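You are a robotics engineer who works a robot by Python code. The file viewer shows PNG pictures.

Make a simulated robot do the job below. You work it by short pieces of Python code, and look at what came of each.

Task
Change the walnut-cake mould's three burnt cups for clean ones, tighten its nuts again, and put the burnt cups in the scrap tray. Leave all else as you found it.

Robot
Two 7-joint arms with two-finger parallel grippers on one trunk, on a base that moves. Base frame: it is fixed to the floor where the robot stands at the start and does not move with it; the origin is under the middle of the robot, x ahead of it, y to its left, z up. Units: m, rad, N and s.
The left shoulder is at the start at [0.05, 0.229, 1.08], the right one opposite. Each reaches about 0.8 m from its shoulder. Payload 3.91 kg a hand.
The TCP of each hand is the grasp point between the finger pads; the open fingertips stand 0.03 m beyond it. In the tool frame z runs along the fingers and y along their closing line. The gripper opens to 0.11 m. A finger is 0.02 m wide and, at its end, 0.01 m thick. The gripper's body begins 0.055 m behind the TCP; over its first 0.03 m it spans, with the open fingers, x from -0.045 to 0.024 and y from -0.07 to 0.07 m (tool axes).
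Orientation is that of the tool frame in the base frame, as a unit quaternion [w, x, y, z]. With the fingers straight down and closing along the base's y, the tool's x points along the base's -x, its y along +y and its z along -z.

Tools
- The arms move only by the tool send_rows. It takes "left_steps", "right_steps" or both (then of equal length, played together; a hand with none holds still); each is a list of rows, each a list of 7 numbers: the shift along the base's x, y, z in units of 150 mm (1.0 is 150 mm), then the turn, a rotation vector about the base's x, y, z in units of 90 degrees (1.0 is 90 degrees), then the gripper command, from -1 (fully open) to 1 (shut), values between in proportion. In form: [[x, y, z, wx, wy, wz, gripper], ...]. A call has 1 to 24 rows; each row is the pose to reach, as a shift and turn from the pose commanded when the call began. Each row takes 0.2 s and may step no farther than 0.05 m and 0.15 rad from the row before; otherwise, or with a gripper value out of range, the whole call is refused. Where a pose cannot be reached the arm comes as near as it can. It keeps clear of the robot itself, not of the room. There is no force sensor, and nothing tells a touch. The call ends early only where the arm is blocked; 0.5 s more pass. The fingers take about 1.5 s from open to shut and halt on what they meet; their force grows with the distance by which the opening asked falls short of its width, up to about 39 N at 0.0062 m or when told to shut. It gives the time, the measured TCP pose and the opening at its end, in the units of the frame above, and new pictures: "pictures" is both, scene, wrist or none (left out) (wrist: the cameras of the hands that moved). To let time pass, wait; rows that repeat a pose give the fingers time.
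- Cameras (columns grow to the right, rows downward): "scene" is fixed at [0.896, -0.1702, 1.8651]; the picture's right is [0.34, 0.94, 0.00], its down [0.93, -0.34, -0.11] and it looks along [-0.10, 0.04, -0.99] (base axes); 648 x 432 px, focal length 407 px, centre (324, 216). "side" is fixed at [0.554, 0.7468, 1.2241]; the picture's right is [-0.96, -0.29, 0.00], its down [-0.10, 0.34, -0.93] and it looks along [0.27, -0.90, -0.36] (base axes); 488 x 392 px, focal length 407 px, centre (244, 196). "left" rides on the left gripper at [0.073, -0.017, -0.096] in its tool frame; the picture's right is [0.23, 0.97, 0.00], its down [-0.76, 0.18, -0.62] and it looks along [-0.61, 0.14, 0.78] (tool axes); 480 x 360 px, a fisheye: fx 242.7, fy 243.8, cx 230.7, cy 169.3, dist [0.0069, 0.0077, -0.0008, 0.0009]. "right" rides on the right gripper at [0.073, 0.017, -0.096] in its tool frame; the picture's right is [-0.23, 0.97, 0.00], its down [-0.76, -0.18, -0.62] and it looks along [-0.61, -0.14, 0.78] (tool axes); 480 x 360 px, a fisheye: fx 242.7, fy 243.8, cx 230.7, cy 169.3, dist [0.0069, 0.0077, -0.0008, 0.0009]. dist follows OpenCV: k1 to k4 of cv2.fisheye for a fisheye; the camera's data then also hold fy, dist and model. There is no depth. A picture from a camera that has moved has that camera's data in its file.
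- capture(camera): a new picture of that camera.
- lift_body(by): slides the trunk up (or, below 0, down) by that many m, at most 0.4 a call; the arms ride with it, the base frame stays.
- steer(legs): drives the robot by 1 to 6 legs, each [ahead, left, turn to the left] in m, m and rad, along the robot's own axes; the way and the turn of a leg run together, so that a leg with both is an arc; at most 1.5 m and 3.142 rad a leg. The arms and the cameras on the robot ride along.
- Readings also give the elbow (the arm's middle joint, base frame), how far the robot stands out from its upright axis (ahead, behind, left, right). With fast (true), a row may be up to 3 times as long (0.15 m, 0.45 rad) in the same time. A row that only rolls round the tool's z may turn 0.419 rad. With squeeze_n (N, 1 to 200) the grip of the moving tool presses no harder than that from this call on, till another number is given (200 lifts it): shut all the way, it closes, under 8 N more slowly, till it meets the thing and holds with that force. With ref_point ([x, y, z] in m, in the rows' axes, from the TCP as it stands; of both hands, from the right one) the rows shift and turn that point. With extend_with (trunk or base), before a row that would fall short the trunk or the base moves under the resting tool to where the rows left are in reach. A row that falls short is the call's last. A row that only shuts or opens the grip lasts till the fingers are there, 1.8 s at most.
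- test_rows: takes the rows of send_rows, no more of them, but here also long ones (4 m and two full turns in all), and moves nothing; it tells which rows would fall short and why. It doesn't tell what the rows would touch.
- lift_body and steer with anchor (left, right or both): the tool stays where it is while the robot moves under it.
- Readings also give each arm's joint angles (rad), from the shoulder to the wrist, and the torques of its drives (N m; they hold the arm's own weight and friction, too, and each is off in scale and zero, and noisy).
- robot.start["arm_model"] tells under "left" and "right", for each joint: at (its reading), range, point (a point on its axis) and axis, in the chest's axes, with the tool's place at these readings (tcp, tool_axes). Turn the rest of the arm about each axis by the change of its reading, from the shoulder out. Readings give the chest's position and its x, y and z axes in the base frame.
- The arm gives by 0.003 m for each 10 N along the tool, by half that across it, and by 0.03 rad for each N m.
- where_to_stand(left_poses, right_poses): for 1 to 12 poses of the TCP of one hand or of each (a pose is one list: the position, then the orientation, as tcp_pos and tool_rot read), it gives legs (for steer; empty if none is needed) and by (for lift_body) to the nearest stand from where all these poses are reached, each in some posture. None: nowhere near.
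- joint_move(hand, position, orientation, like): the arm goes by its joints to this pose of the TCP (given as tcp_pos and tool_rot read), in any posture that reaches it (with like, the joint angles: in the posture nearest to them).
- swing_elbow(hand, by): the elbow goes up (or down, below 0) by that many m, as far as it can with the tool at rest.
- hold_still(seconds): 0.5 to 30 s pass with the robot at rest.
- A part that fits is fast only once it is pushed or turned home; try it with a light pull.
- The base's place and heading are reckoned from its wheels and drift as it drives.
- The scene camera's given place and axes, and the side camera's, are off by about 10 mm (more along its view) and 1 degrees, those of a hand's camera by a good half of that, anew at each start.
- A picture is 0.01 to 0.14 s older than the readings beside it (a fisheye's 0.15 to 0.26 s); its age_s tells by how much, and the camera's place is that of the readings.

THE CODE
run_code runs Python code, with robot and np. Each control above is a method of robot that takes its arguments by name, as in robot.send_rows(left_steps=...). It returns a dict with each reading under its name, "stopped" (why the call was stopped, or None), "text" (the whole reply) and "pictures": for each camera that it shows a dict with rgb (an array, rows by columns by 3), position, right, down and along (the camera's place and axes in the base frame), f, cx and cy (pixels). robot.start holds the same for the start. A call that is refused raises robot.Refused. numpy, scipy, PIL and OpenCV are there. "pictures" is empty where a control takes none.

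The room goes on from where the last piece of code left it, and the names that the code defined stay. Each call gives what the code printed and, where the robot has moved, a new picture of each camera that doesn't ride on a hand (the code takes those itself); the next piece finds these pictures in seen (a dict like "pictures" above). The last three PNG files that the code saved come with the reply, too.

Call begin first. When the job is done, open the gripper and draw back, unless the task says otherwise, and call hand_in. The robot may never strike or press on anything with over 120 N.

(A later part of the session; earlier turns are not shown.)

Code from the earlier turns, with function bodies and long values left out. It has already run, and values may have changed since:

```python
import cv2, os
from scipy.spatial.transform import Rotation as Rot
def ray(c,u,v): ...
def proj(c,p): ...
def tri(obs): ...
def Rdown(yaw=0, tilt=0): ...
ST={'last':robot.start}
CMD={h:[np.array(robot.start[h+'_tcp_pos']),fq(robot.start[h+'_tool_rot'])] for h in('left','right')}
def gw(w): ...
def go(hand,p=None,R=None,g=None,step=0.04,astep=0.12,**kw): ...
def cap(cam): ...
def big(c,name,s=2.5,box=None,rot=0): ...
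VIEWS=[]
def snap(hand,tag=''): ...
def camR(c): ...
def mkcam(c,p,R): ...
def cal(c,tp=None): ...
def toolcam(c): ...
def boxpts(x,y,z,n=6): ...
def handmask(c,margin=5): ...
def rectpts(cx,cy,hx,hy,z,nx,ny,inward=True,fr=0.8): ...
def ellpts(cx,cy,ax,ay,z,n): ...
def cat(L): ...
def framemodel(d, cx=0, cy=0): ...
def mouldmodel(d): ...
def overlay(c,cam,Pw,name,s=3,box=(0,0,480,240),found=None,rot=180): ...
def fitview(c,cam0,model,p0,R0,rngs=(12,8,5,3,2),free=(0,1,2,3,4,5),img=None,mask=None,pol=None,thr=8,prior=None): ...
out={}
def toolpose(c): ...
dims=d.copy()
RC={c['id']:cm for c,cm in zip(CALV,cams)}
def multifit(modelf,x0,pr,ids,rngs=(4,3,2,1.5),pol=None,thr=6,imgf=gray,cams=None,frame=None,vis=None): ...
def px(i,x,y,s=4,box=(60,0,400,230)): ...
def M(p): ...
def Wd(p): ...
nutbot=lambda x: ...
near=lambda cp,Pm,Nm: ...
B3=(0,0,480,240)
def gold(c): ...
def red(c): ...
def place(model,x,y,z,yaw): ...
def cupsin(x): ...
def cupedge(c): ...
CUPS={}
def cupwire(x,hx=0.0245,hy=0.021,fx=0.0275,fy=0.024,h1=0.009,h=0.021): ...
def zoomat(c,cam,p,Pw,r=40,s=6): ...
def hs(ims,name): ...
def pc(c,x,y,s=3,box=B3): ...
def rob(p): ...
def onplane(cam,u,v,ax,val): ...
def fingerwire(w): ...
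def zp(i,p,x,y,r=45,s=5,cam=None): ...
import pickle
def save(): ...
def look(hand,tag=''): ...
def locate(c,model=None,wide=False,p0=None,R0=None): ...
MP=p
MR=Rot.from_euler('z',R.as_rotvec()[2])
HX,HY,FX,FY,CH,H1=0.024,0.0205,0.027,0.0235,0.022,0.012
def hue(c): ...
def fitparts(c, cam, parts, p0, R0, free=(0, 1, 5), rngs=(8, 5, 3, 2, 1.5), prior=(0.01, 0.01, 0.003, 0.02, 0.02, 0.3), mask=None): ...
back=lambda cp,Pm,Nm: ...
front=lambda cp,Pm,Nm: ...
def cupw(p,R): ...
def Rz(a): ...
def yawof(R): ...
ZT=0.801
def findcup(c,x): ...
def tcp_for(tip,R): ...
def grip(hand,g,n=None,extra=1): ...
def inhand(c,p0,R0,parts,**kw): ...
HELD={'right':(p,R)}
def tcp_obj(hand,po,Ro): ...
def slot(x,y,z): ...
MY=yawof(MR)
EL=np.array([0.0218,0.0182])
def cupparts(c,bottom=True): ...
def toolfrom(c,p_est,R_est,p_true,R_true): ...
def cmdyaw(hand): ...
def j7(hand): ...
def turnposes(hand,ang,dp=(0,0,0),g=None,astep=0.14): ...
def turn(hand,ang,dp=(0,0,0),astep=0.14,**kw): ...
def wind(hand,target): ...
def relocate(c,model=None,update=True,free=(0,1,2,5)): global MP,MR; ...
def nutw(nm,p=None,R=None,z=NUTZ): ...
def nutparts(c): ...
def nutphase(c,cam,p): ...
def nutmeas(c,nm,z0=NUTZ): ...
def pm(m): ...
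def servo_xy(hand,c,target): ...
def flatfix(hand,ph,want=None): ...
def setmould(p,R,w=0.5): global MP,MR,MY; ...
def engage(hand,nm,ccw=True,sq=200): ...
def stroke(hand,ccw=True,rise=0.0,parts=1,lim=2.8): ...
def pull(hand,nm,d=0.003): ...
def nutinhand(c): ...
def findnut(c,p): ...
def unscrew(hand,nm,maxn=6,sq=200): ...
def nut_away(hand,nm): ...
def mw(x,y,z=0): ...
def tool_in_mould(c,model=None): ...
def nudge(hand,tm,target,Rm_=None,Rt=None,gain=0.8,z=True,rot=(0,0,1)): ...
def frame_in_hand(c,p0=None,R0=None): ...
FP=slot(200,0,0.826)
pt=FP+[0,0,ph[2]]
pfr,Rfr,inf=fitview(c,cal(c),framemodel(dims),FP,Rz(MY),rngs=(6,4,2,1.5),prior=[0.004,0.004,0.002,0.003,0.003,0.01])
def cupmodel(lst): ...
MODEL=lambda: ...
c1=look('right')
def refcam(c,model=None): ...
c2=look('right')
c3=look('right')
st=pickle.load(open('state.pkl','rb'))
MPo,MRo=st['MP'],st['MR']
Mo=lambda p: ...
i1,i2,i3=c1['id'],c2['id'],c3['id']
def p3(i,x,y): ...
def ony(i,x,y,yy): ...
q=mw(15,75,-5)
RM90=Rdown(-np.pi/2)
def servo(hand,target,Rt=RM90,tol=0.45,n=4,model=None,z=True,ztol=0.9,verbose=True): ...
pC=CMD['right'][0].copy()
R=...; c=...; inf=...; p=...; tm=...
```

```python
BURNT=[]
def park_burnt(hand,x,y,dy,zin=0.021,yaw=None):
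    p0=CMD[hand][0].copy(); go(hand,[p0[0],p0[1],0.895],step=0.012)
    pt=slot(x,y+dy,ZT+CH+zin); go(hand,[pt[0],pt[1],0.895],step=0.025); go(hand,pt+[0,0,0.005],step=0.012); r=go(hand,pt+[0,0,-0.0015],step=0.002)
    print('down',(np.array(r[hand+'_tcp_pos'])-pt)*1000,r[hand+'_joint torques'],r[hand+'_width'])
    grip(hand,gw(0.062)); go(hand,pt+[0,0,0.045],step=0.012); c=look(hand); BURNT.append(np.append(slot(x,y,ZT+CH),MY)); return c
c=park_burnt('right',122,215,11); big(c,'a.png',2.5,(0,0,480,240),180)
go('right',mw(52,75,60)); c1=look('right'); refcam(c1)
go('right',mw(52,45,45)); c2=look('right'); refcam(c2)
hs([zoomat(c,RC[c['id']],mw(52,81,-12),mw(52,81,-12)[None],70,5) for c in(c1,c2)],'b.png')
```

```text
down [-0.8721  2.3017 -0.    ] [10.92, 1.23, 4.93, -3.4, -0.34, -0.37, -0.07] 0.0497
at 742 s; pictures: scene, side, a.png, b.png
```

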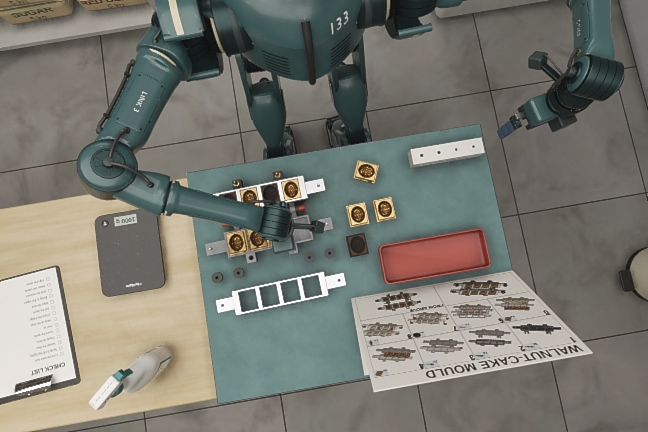

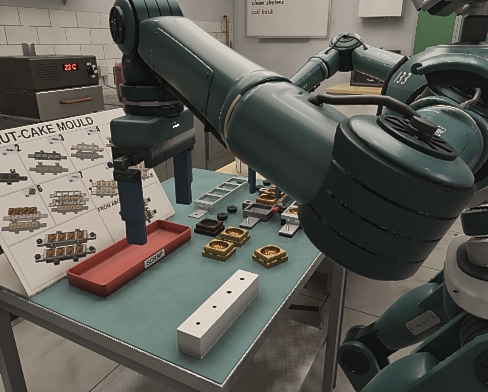

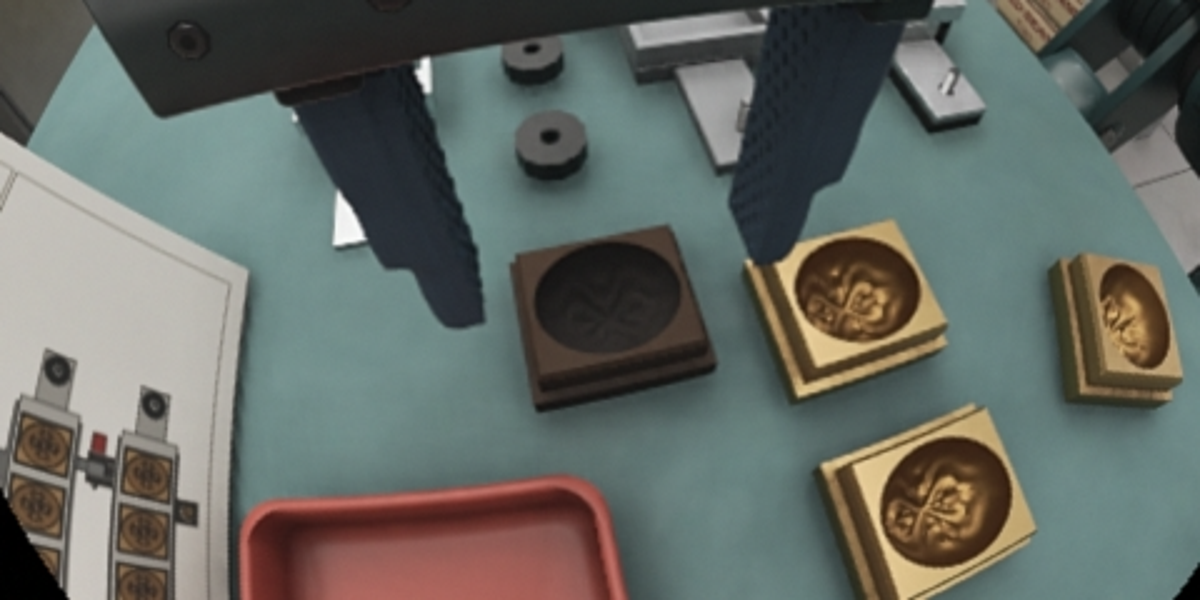

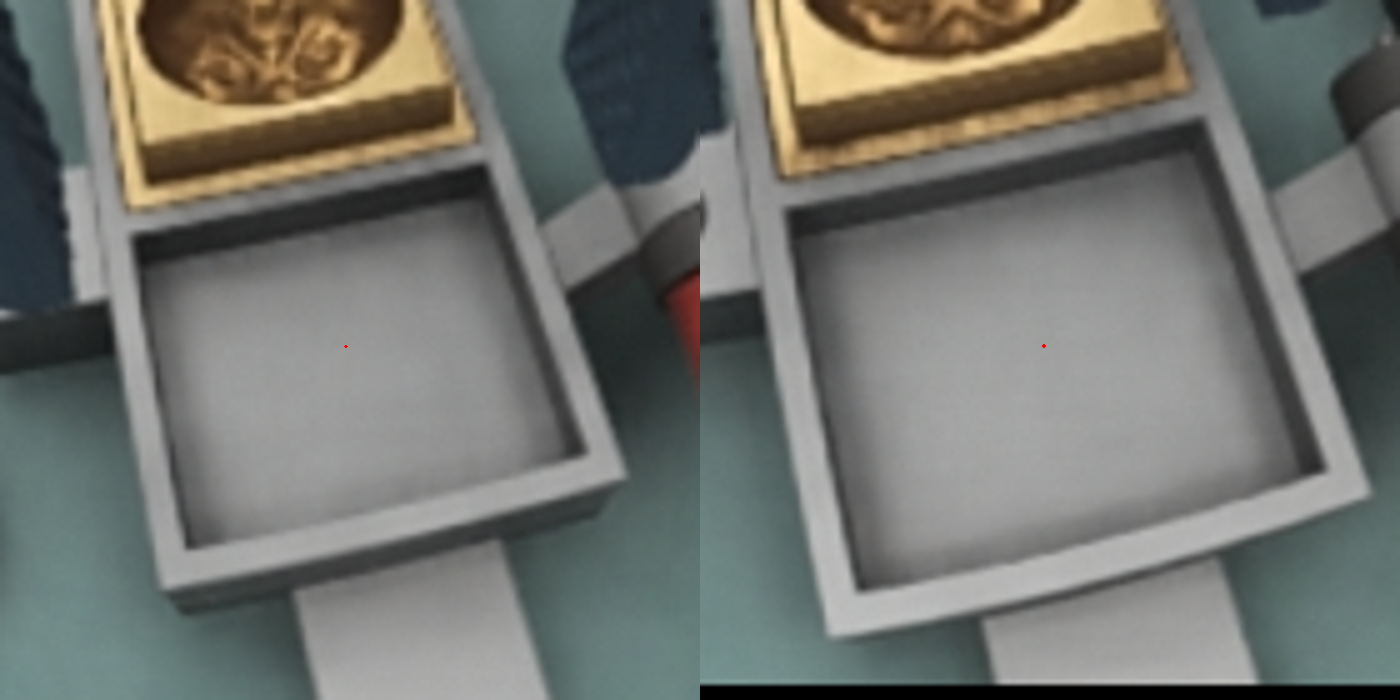

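```python
xx,inf=multifit(lambda y:rectpts(y[0],y[1],y[2],y[3],y[4],12,12,False),[0.052,0.081,0.0285,0.025,-0.012],[0.002]*5,[c1['id'],c2['id']],pol=1); print('pocket',xx*1000,inf['N'],inf['med'])
def pick_clean(hand,nm,off,yawoff=-np.pi/2,tipz=0.021):
    x=CUPS[nm]; Rg_=Rdown(x[3]+yawoff); tgt=np.array([x[0],x[1],0])+Rz(x[3]).apply([0,off,0])
    go(hand,[tgt[0],tgt[1],0.90],Rg_,gw(0.062)); go(hand,[tgt[0],tgt[1],0.865],step=0.012); c=look(hand)
    x,inf=findcup(c,x); print('cup',x,inf['N'],inf['med']); tp,tR=toolpose(c)
    tgt=np.array([x[0],x[1],ZT+CH+tipz])+Rz(x[3]).apply([0,off,0]); Rg_=Rdown(x[3]+yawoff)
    d=tgt-tp; assert np.abs(d[:2]).max()<0.005
    go(hand,CMD[hand][0]+[d[0],d[1],0],Rot.from_rotvec((Rg_*tR.inv()).as_rotvec()*0.8)*CMD[hand][1])
    p_=CMD[hand][0].copy(); p_[2]=tgt[2]; go(hand,p_,step=0.006); c=look(hand); print('at',(toolpose(c)[0]-tgt)*1000,(toolpose(c)[1]*Rg_.inv()).as_rotvec()*1000)
    w=grip(hand,1,200); print('w',w)
    go(hand,p_+[0,0,0.008],step=0.004); go(hand,[p_[0],p_[1],0.895],step=0.015); c=look(hand)
    p0=Rg_.inv().apply(x[:3]-tgt); R0=Rg_.inv()*Rz(x[3])
    p,R,inf=inhand(c,p0,R0,cupparts(c),free=range(6),prior=(0.002,0.001,0.002,0.004,0.01,0.005),rngs=(4,2,1.5)); print('in hand',p0*1000,p*1000,(R*R0.inv()).as_rotvec()*1000,inf['N'],inf['med'])
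    HELD[hand]=(p,R); return c
c=pick_clean('right','B',0.011)
zoomat(c,toolcam(c),HELD['right'][0],cupw(*HELD['right']),90,4).save('a.png')
```

```text
pocket [ 51.7632  81.1343  28.7858  25.2537 -11.5852] 96 0.12
cup [ 0.8108 -0.0532  0.823  -0.1609] 68 0.1
at [-1.5203  0.6606 -1.4359] [-3.1622  0.8118 -2.0586]
w 0.049
in hand [-11.  -0.  21.] [-11.1275   0.1041  20.2182] [ 0.2491  0.2341 -0.3051] 64 0.07
at 751 s; pictures: scene, side, a.png
```

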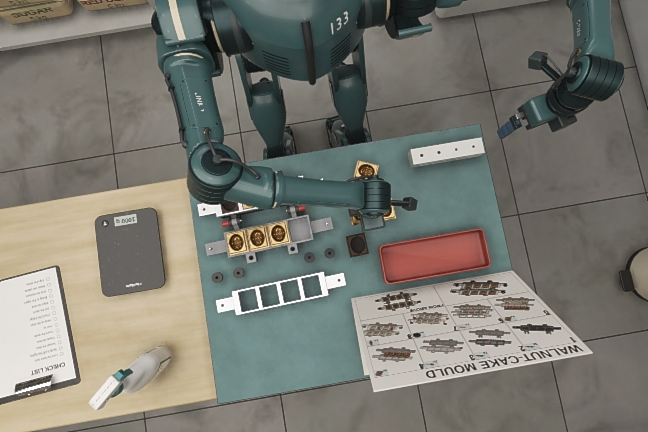

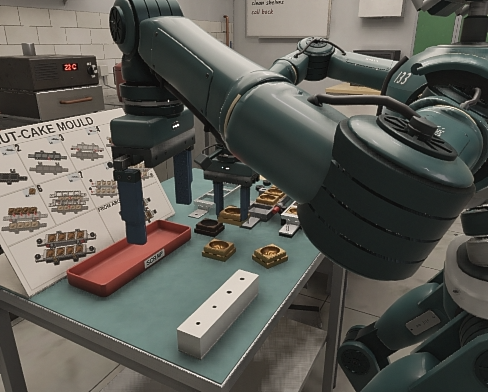

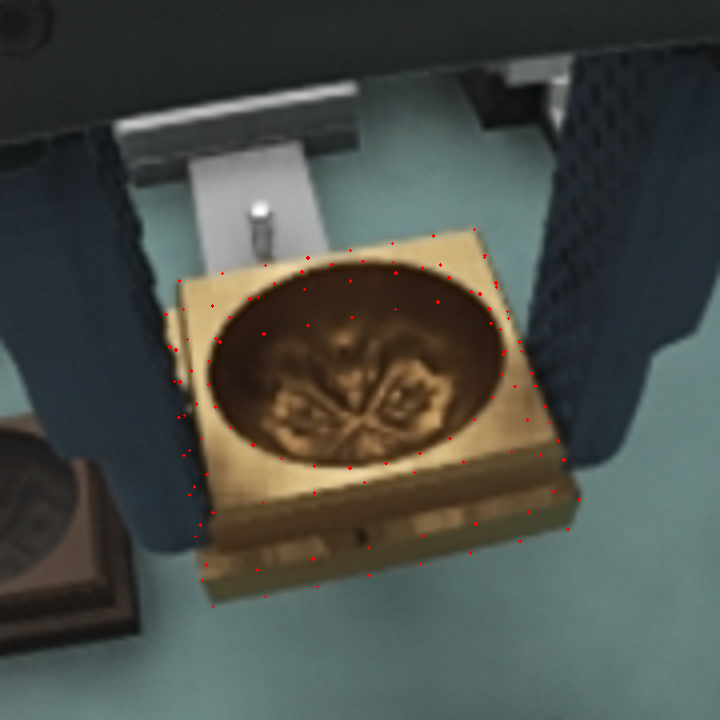

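```python
_hm0=handmask
HELDPTS={'right':None,'left':None}
_snap0=snap
def snap(hand,tag=''):
    c=_snap0(hand,tag); c['held']=HELDPTS[hand]; return c
def handmask(c,margin=5):
    m=_hm0(c,margin)
    if c.get('held') is not None and not c.get('nomask'):
        m2=np.zeros_like(m)
        for pts in c['held']:
            cv2.fillConvexPoly(m2,cv2.convexHull(proj(toolcam(c),pts).round().astype(np.int32)),1)
        m|=cv2.dilate(m2,np.ones((7,7),np.uint8))
    return m
def inhand(c,p0,R0,parts,**kw):
    return fitparts(c,toolcam(c),parts,p0,R0,mask=_hm0(c,3),**kw)
def setheld_cup(hand):
    p,R=HELD[hand]; HELDPTS[hand]=[R.apply(np.vstack([boxpts((-.025,.025),(-.0215,.0215),(-0.011,0),2),boxpts((-.028,.028),(-.0245,.0245),(-0.022,-0.011),2)]))+p]
setheld_cup('right')
ids=[i for i in RC if i>100]; print(ids)
xx,inf=multifit(lambda y:rectpts(y[0],y[1],y[2],y[3],y[4],12,40,True,0.9),[0.052,0,0.0326,0.1107,-0.0116],[0.001,0.0003,0.001,0.001,0.0002],ids,pol=1,rngs=(2,1.5,1.5)); print('rim',xx*1000,inf['N'],inf['med']); RIM=xx
def rimmodel(sx): return rectpts(sx*0.052,0,RIM[2],RIM[3],-0.0116,12,40,True,0.9)
MODEL=lambda: cat([framemodel(dims,-0.052),cupmodel([(1,0),(1,1),(1,2)]),rimmodel(1)])
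def cup_target(hand,x,y,z):
    p,R=HELD[hand]; Rt=R.inv(); return np.array([x,y,z])-Rt.apply(p)*1000,Rt
tg,Rt=cup_target('right',51.9,81.05,13.5); print(tg)
go('right',mw(tg[0],tg[1],62),MR*Rt,step=0.025); go('right',mw(*tg)+[0,0,0.006],step=0.01)
c,tm,Rm_=servo('right',tg+[0,0,6],Rt,tol=1.0,n=2)
go('right',CMD['right'][0]+[0,0,-0.006],step=0.003)
c,tm,Rm_=servo('right',tg,Rt,tol=0.45,n=5)
_,_,p,R,inf=tool_in_mould(c); overlay(c,cal(c),R.apply(MODEL()[0])+p,'a.png',found=inf['uv']);
```

```text
[160, 161, 162, 170, 171]
rim [ 51.9075  -0.0092  32.8972 110.9639 -11.5995] 324 0.21
[51.7943 92.1822 33.7155]
  servo [51.15 94.41 39.61] [ 2.1  0.4 -1.1] 93 0.12
  servo [52.03 92.69 39.82] [ 1.3  1.5 -0.9] 95 0.1
  servo [51.71 92.25 33.33] [ 1.2  1.8 -1.9] 99 0.1
at 756 s; pictures: scene, side, a.png
```

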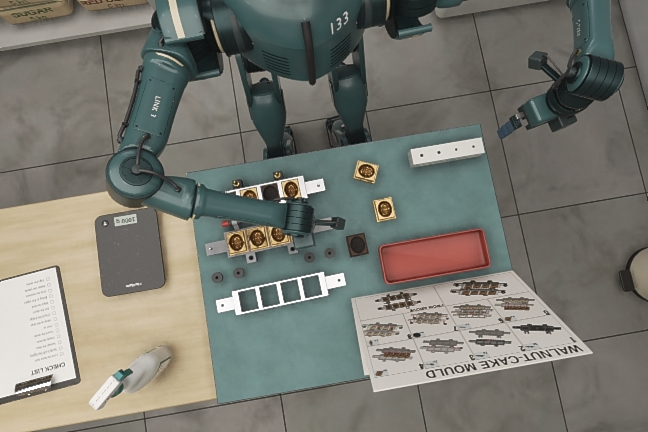

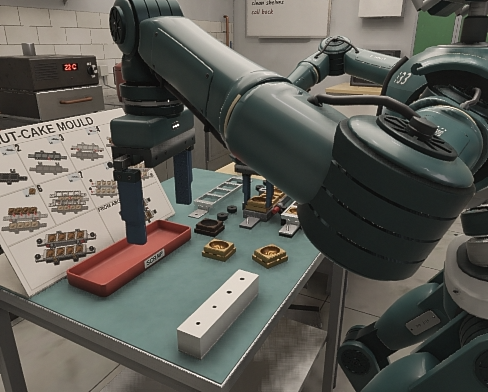

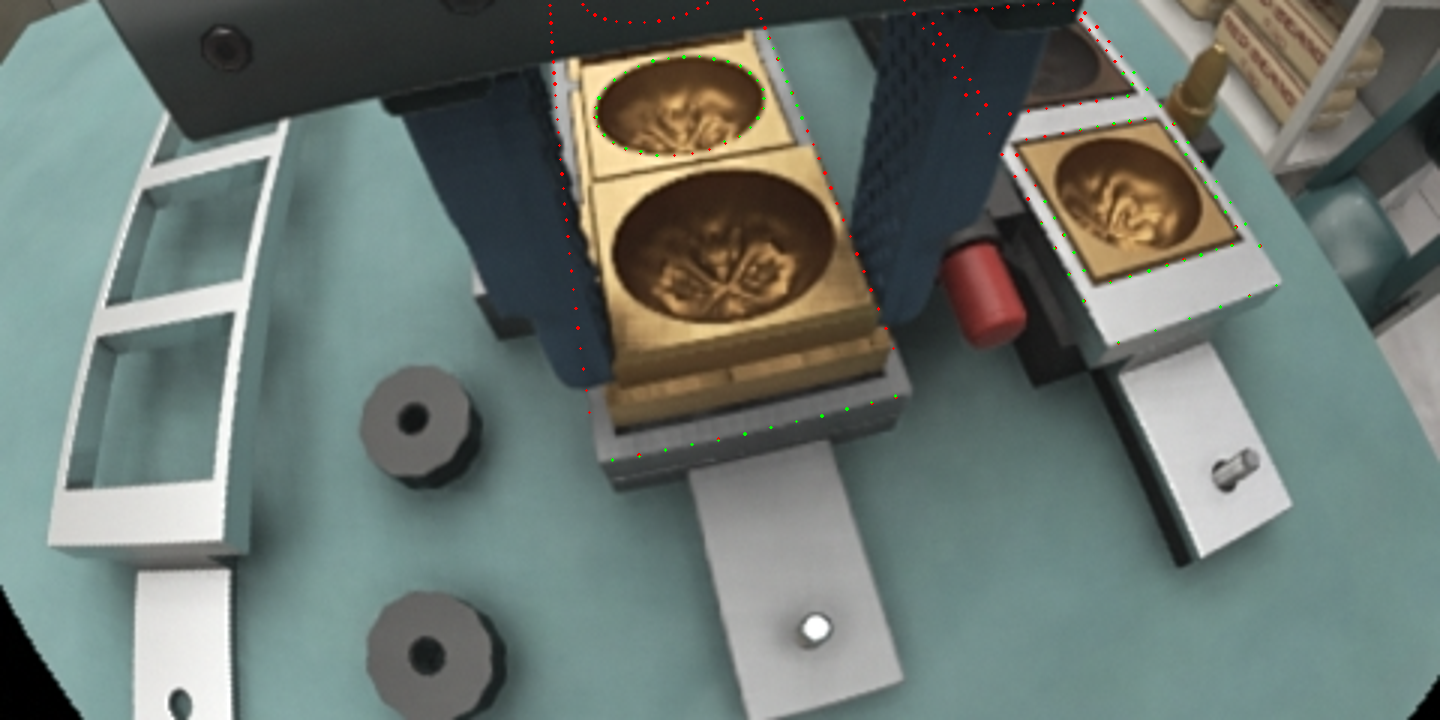

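```python
def lower(hand,tg,tm,zs,Rt=RM90,lag=1.8,model=None):
    # tg: xy target (mm, mould frame); zs: tool heights to pass
    z0=tm[2]*1000; c0=CMD[hand][0].copy(); ok=True
    for z in zs:
        p_=CMD[hand][0].copy(); p_[2]=c0[2]+(z-z0)/1000
        e=np.array(tg[:2])-tm[:2]*1000; e=np.where(np.abs(e)>0.4,e*0.5,0); p_+=MR.apply([e[0],e[1],0])/1000
        r=go(hand,p_,step=0.002); c=look(hand); tm,Rm_,p,R,inf=tool_in_mould(c,model)
        print('  z',round(z,1),np.round(tm*1000,2),np.round((Rt*Rm_.inv()).as_rotvec()*1000,1),ST['last'][hand+'_joint torques'],inf['N'])
        if tm[2]*1000-z>lag: ok=False; break
    return ok,c,tm,Rm_
ok,c,tm,Rm_=lower('right',tg,tm,[30,27,24,21.5,19.5,18],Rt); print(ok)
p,R,inf=inhand(c,*HELD['right'],cupparts(c),free=range(6),prior=(0.002,0.001,0.002,0.004,0.01,0.005),rngs=(4,2,1.5)); print('cup in mould',(Rm_.apply(p)+tm)*1000,(Rm_*R).as_rotvec()*1000)
big(c,'a.png',3,(0,0,480,240),180)
```

```text
z 30 [51.88 92.29 30.53] [ 2.   1.7 -2.3] [10.7, 0.12, 6.65, -2.16, -0.06, -0.04, -0.01] 99
  z 27 [51.84 92.4  27.94] [ 3.2  1.6 -2.9] [10.97, 0.59, 6.71, -2.04, -0.05, -0.04, -0.03] 95
  z 24 [52.07 92.18 24.88] [ 2.   0.5 -1.2] [10.83, 0.25, 6.62, -1.95, -0.08, -0.05, -0.04] 92
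  z 21.5 [52.02 92.36 22.6 ] [ 2.9  1.7 -2.7] [11.03, 0.51, 6.74, -2.0, -0.06, -0.06, -0.02] 86
  z 19.5 [51.31 92.1  20.53] [ 2.   1.2 -2.1] [10.62, 0.28, 6.4, -1.83, -0.04, -0.05, 0.01] 78
  z 18 [51.31 92.1  20.5 ] [ 2.1  1.3 -1.9] [9.86, 0.34, 5.76, -1.65, -0.06, -0.16, 0.01] 78
False
cup in mould [51.4324 80.9562  0.4242] [-3.3188 -1.0712  2.0524]
at 763 s; pictures: scene, side, a.png
```

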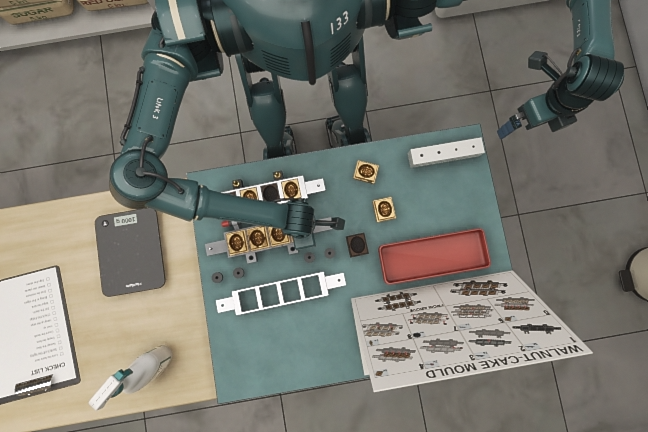

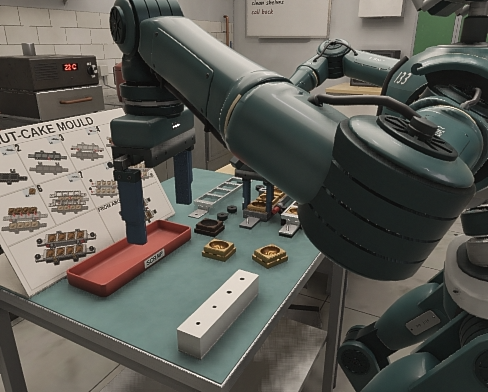

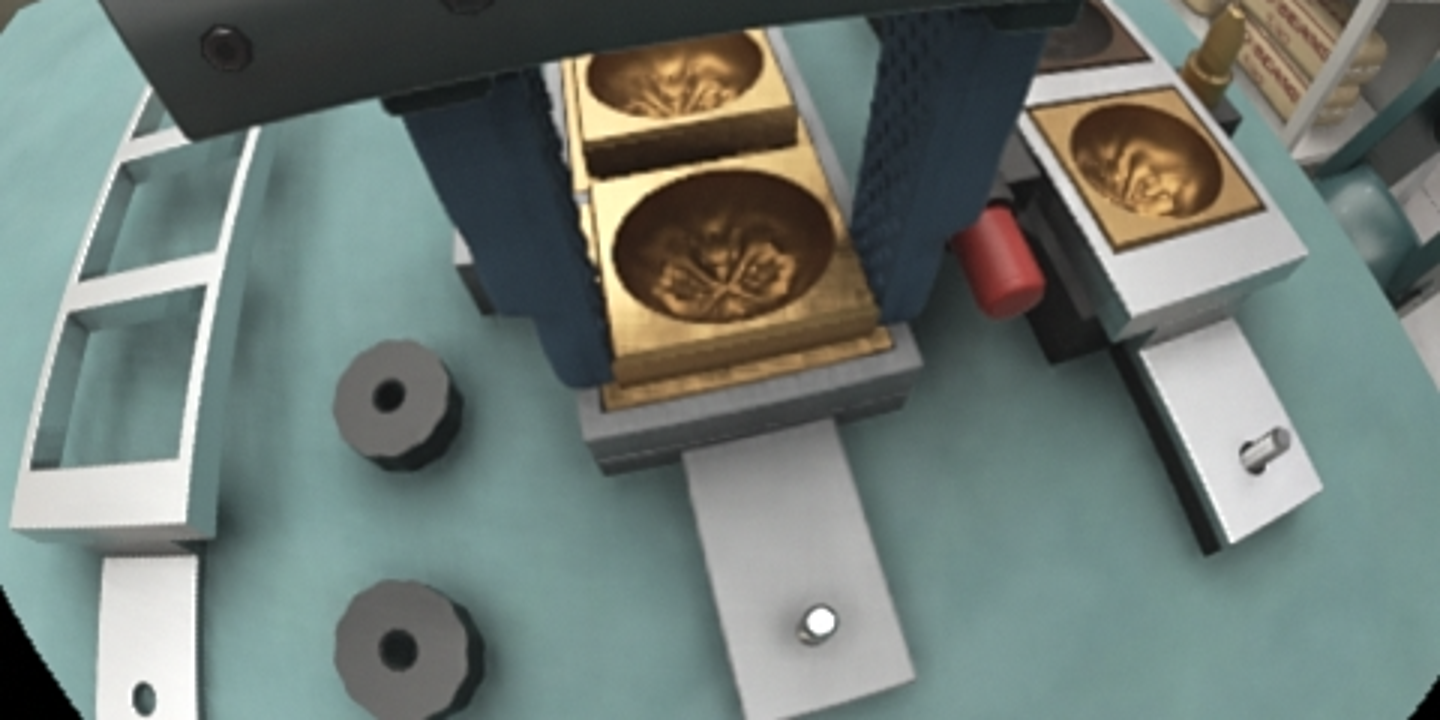

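```python
go('right',CMD['right'][0]+[0,0,0.0015]); grip('right',gw(0.057)); HELDPTS['right']=None
go('right',CMD['right'][0]+[0,0,0.035],step=0.006); c1=look('right'); refcam(c1)
go('right',mw(70,40,70),Rdown(MY-0.2)); c2=look('right'); refcam(c2)
go('right',mw(52,10,70),Rdown(MY-np.pi/2)); c3=look('right'); refcam(c3)
def cupcheck(sx,ks,ids):
    for k in ks:
        xx,inf=multifit(lambda y:ellpts(y[0],y[1],EL[0],EL[1],y[2],32),[sx*0.052,(k-1.5)*0.054,0],[0.002]*3,ids,pol=1,imgf=red,rngs=(3,2,1.5)); print('cup',sx,k,np.round((xx-[sx*0.052,(k-1.5)*0.054,0])*1000,2),inf['N'],inf['med'])
cupcheck(1,range(4),[c1['id'],c2['id'],c3['id']])
big(c2,'a.png',3,(0,0,480,240),180)
def pick_frame(hand,pfr,Rfr):
    yw=yawof(Rfr); Rg_=Rdown(yw-np.pi/2)
    go(hand,[pfr[0],pfr[1],0.90],Rg_,gw(0.074)); go(hand,[pfr[0],pfr[1],pfr[2]+0.040],step=0.012)
    for zt in(0.040,0.0228):
        c=look(hand); p,R,inf=fitview(c,cal(c),framemodel(dims),pfr,Rz(yw),rngs=(6,4,2,1.5),prior=[0.004,0.004,0.001,0.003,0.003,0.01]); tp,tR=toolpose(c)
        rel=R.inv().apply(tp-p); er=R.apply((RM90*(R.inv()*tR).inv()).as_rotvec()); print('frame',p,yawof(R),inf['N'],round(inf['med'],2),'rel',rel*1000,er*1000)
        if zt==0.040: go(hand,CMD[hand][0]+R.apply(np.array([0,0,0.0228])-rel),Rot.from_rotvec(er*0.8)*CMD[hand][1],step=0.005)
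        elif abs(rel[2]-0.0228)>0.0009 or abs(rel[1])>0.0015: go(hand,CMD[hand][0]+R.apply(np.array([0,0,0.0228])-rel))
    print('w',grip(hand,1,200)); p_=CMD[hand][0].copy()
    go(hand,p_+[0,0,0.008],step=0.003); go(hand,[p_[0],p_[1],0.912],step=0.01); c=look(hand); c['nomask']=True
    ph,Rh,inf=frame_in_hand(c); print('in hand',ph*1000,(Rh*RM90).as_rotvec()*1000,inf['N'],inf['med']); HELD[hand]=(ph,Rh); return c
c=pick_frame('right',pfr,Rfr); big(c,'b.png',2,(0,0,480,240),180)
```

```text
cup 1 0 [ 0.06 -0.91 -0.97] 64 0.1
cup 1 1 [-0.04 -0.15 -0.08] 67 0.12
cup 1 2 [-0.13 -0.01  0.04] 95 0.09
cup 1 3 [ 0.34 -0.24  0.31] 84 0.11
frame [ 0.9259 -0.3093  0.8251] -0.15833647417708524 147 0.14 rel [-1.5     1.6405 39.761 ] [1.717  1.9643 0.0733]
frame [ 0.9271 -0.3089  0.8249] -0.15895099380550018 132 0.19 rel [-0.1386  0.4657 22.5063] [ 3.2665  1.8866 -0.286 ]
w 0.0589
in hand [-0.3975  0.0589 22.6418] [0.1656 3.8362 0.9514] 111 0.21676395853024766
at 782 s; pictures: scene, side, a.png, b.png
```

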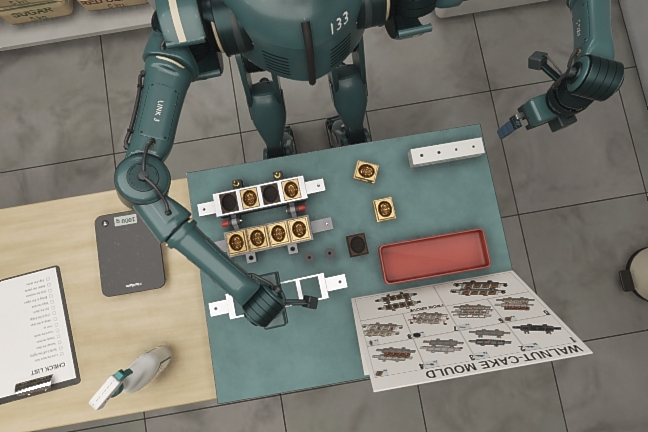

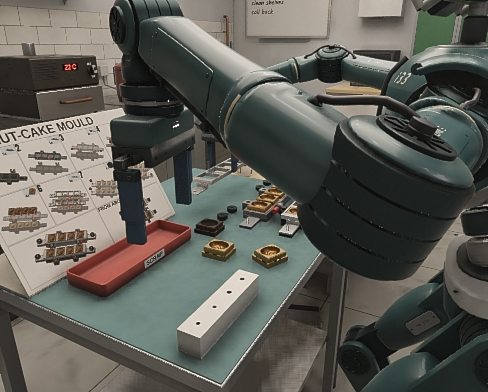

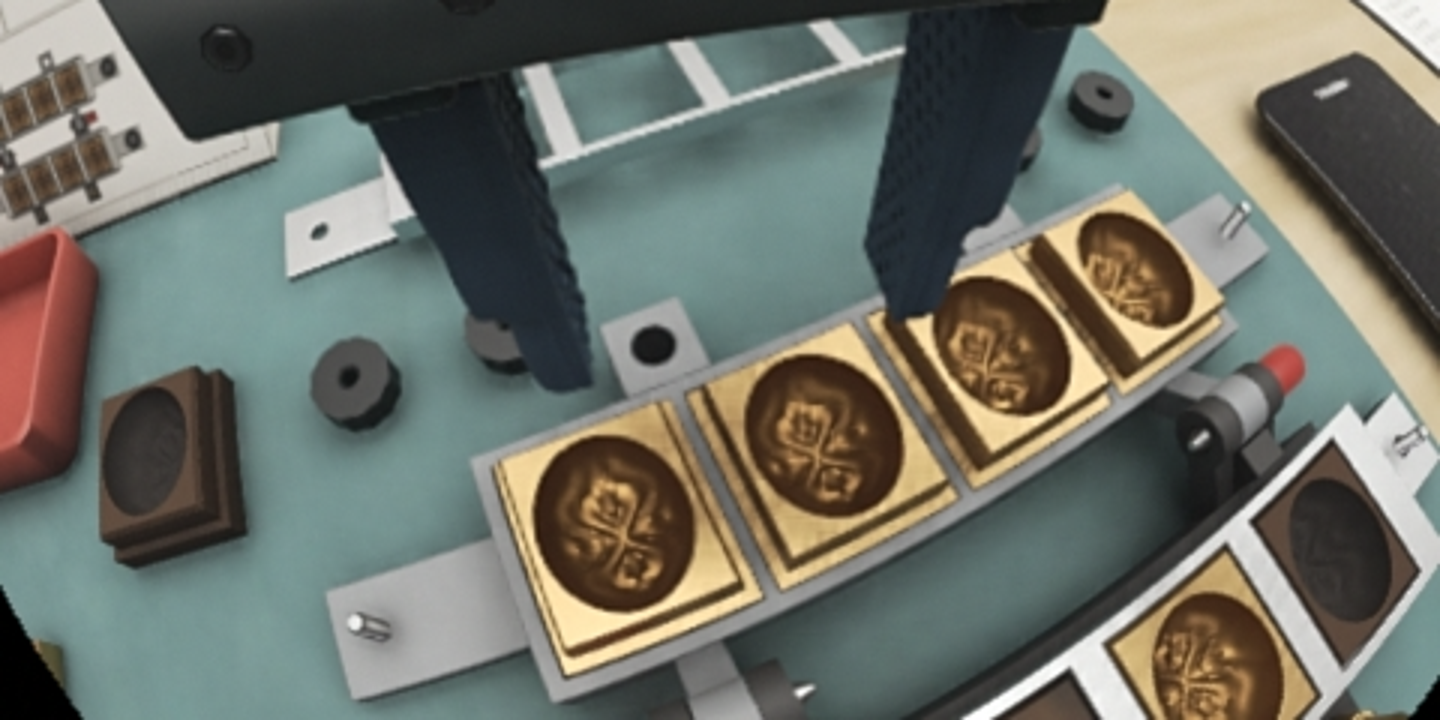

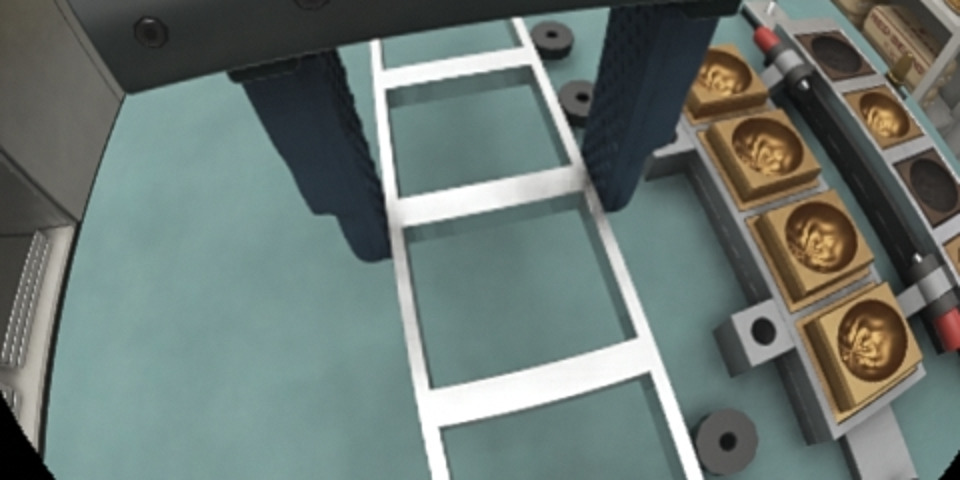

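```python
def setheld_frame(hand):
    p,R=HELD[hand]; L=[]
    for s in(1,-1):
        for y0 in np.arange(-0.118,0.11,0.0236): L.append(boxpts((s*0.0255,s*0.03),(y0,y0+0.0236),(-0.009,0),2))
    for y0,y1 in[(-0.118,-0.103),(-0.059,-0.049),(-0.005,0.005),(0.049,0.059),(0.103,0.118)]:
        for x0 in(-0.03,-0.01,0.01): L.append(boxpts((x0,x0+0.02),(y0,y1),(-0.009,0),2))
    HELDPTS[hand]=[R.apply(b)+p for b in L]
setheld_frame('right')
MODEL=lambda: cat([framemodel(dims,-0.052),cupmodel([(1,0),(1,1),(1,2),(1,3)])])
tg,Rt=cup_target('right',52,0,20.5); print(tg)
go('right',mw(tg[0],tg[1],79),MR*Rt,step=0.02); go('right',mw(*tg)+[0,0,0.010],step=0.008)
c,tm,Rm_=servo('right',tg+[0,0,10],Rt,tol=0.8,n=2)
def framerel(c,tm,Rm_):
    c2=dict(c); c2['nomask']=True; ph,Rh,inf=frame_in_hand(c2,*HELD['right']); return (Rm_.apply(ph)+tm)*1000,(Rm_*Rh).as_rotvec()*1000,inf['N'],round(inf['med'],2)
print(framerel(c,tm,Rm_))
go('right',CMD['right'][0]+[0,0,-0.010],step=0.003)
c,tm,Rm_=servo('right',tg,Rt,tol=0.45,n=4); print(framerel(c,tm,Rm_))
_,_,p,R,inf=tool_in_mould(c); overlay(c,cal(c),R.apply(MODEL()[0])+p,'a.png',found=inf['uv']);
```

```text
[51.9369  0.4843 43.1401]
  servo [51.35  3.   52.84] [ 6.7 -0.1 -4.4] 186 0.15
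  servo [51.96  0.61 53.69] [6.8 0.9 3. ] 182 0.12
(array([52.0448, -0.1548, 30.969 ]), array([-6.8659,  0.2945, -2.8403]), 111, 0.19)
  servo [52.07  0.61 43.87] [7.1 0.6 2.9] 187 0.14
(array([52.1695, -0.1228, 21.1825]), array([-7.1166,  0.2813, -2.6603]), 111, 0.19)
at 789 s; pictures: scene, side, a.png
```

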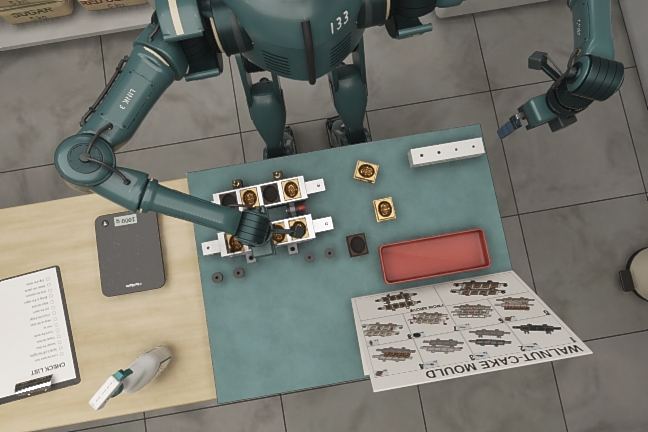

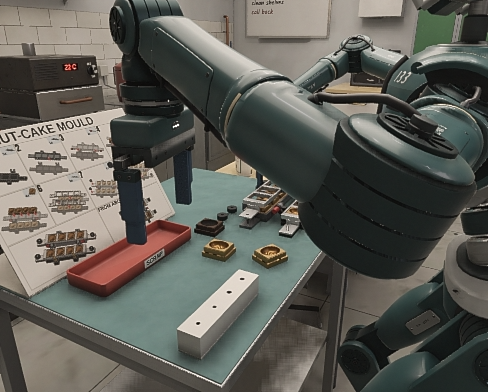

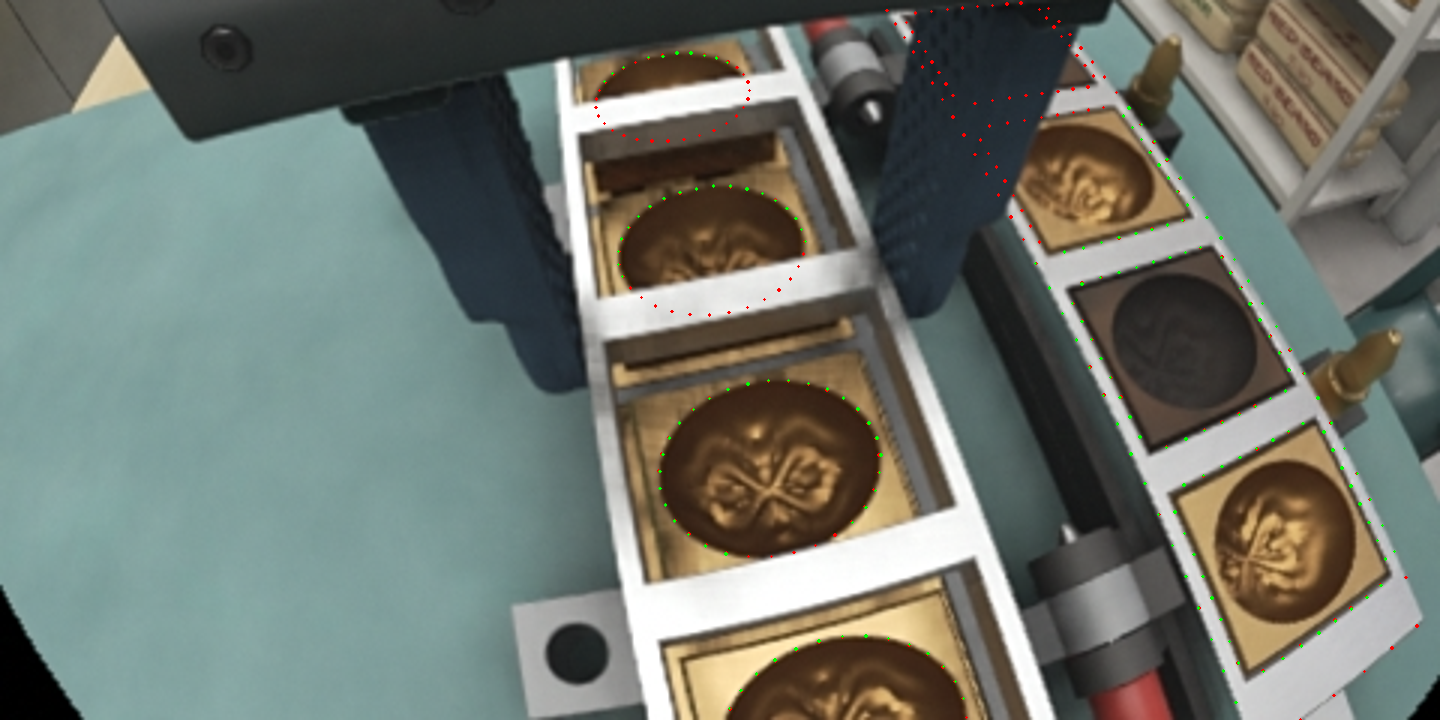

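```python
go('right',CMD['right'][0]+[0,0,-0.002],Rot.from_rotvec(MR.apply([0.005,0,0.002]))*CMD['right'][1]); c,tm,Rm_=servo('right',tg-[0,0,1.5],Rt,tol=0.45,n=3,z=False); print(framerel(c,tm,Rm_))
zf=HELD['right'][0][2]*1000
ok,c,tm,Rm_=lower('right',tg,tm,[zf+z for z in(15.5,13,10.5,8,5,2,0,-1.5)],Rt); print(ok,framerel(c,tm,Rm_))
big(c,'a.png',3,(0,0,480,240),180)
```

```text
servo [51.09  0.53 41.17] [-2.4  1.9  3.2] 183 0.13
  servo [52.18  0.08 41.  ] [-2.5  1.4 -5. ] 183 0.15
  servo [52.45  1.16 40.87] [-2.   1.5  3.1] 186 0.15
  servo [51.27 -0.26 41.41] [-2.1  2.1  3.7] 179 0.16
(array([51.4084, -0.7718, 18.7326]), array([ 2.2048, -1.0889, -3.3677]), 111, 0.18)
  z 38.1 [52.3   0.81 38.08] [-2.6  1.5  1.9] [10.37, -0.55, 6.82, -2.04, -0.09, -0.03, 0.01] 187
  z 35.6 [52.07  0.15 35.32] [-1.4  2.1  1.6] [10.39, -1.41, 7.06, -1.94, -0.07, -0.11, 0.06] 185
  z 33.1 [51.42  0.39 32.63] [-0.1  3.8 -1.7] [9.97, -0.99, 6.64, -1.3, 0.22, -0.02, 0.21] 184
  z 30.6 [51.74  0.24 30.48] [-1.8  3.1  0.7] [10.09, -0.52, 6.74, -1.55, 0.08, -0.02, 0.1] 184
  z 27.6 [51.98  0.24 27.65] [-1.5  2.3  2. ] [10.32, -0.08, 6.92, -1.57, 0.01, -0.06, 0.05] 176
  z 24.6 [52.03  0.69 24.76] [-2.3  2.7  2.5] [10.59, -0.36, 6.92, -1.71, -0.05, -0.04, 0.05] 170
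  z 22.6 [52.02  0.57 23.04] [-1.5  3.1  2.4] [9.96, -0.41, 6.41, -1.39, -0.02, -0.18, 0.08] 165
  z 21.1 [52.02  0.57 23.03] [-1.5  3.   2.4] [9.25, -0.69, 5.85, -1.38, -0.05, -0.2, 0.06] 165
False (array([52.1462, -0.0176,  0.2943]), array([ 1.6395, -1.5749, -2.4241]), 111, 0.15)
at 802 s; pictures: scene, side, a.png
```

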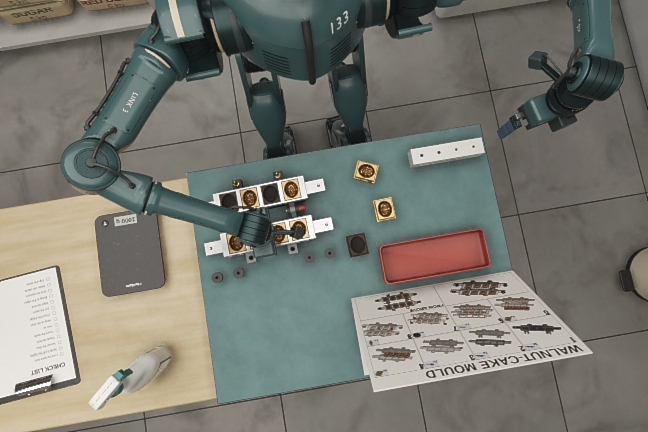

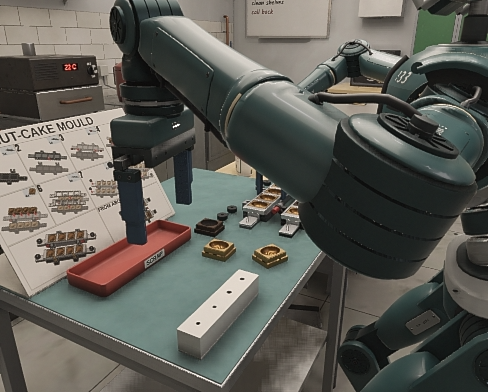

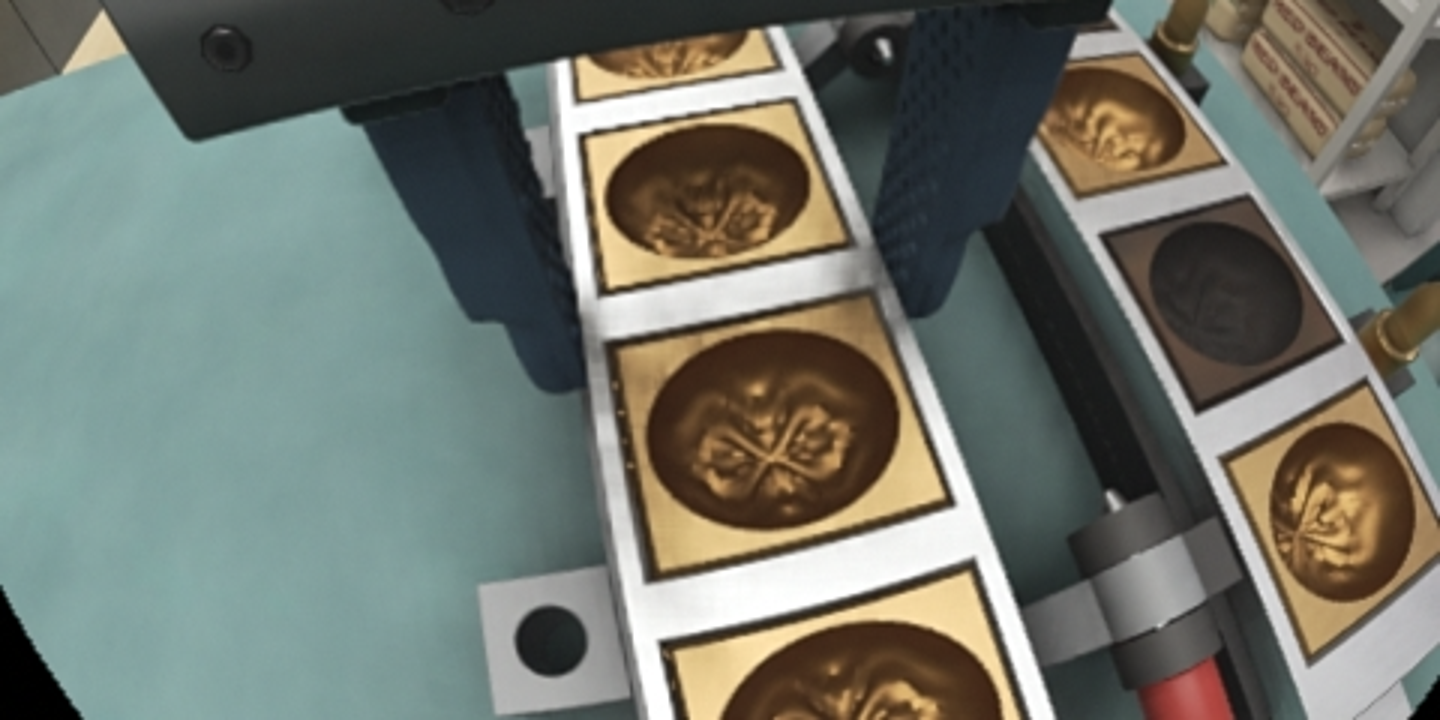

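```python
go('right',CMD['right'][0]+[0,0,0.0015]); grip('right',gw(0.074)); HELDPTS['right']=None
go('right',CMD['right'][0]+[0,0,0.045],step=0.008)
MODEL=lambda: mouldmodel(dims)
go('right',mw(0,0,100),Rdown(MY-np.pi/2)); c=look('right'); tm,Rm_,p,R,inf=tool_in_mould(c); print(p,R.as_rotvec(),inf['N'],inf['med']); setmould(p,R,0.4)
big(c,'a.png',2.5,(0,0,480,240),180)
go('right',mw(-52,0,70),Rdown(MY-np.pi/2)); go('right',mw(-52,0,42),step=0.012)
c,tm,Rm_=servo('right',(-52,0,42),tol=0.8,n=2)
go('right',*nudge('right',tm,(-52,0,22.7),gain=1.0),step=0.005); c,tm,Rm_=servo('right',(-52,0,22.7),tol=1.2,n=1)
print('w',grip('right',1,200)); pF=CMD['right'][0].copy(); ph=Rh=None
MODEL=lambda: cat([framemodel(dims,0.052),cupmodel([(-1,1),(-1,3)])])
for dz in(0.003,0.007):
    r=go('right',pF+[0,0,dz],step=0.002); c=look('right'); ph,Rh,inf=frame_in_hand(c,ph,Rh); tm,Rm_,p,R,i2=tool_in_mould(c)
    print(dz,tm*1000,ST['last']['right_joint torques'],'in hand',ph*1000,(Rh*RM90).as_rotvec()*1000,inf['N'],inf['med'])
big(c,'b.png',2.5,(0,0,480,240),180)
```

```text
[ 0.7295 -0.2777  0.833 ] [ 0.0022 -0.0001 -0.1634] 268 0.1296926307430249
  servo [-51.93   0.65  40.69] [ 3.3 -1.8 -1.8] 238 0.14
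  servo [-51.93   0.58  41.74] [ 2.5 -1.1 -1.6] 239 0.14
  servo [-52.71   0.77  22.68] [ 3.3 -1.5 -2. ] 219 0.14
w 0.0584
0.003 [-52.7249   0.8683  25.3982] [8.12, -1.16, 6.07, -0.33, -0.09, -0.08, -0.01] in hand [-0.754   0.0951 23.1001] [0.5964 2.7012 1.9971] 110 0.1424396573210418
0.007 [-52.9814   0.262   30.0225] [8.51, -1.71, 6.06, -0.41, -0.08, -0.03, 0.01] in hand [-0.7638  0.1006 23.0786] [0.8054 2.7264 1.9527] 110 0.15847410719918104
at 815 s; pictures: scene, side, a.png, b.png
```

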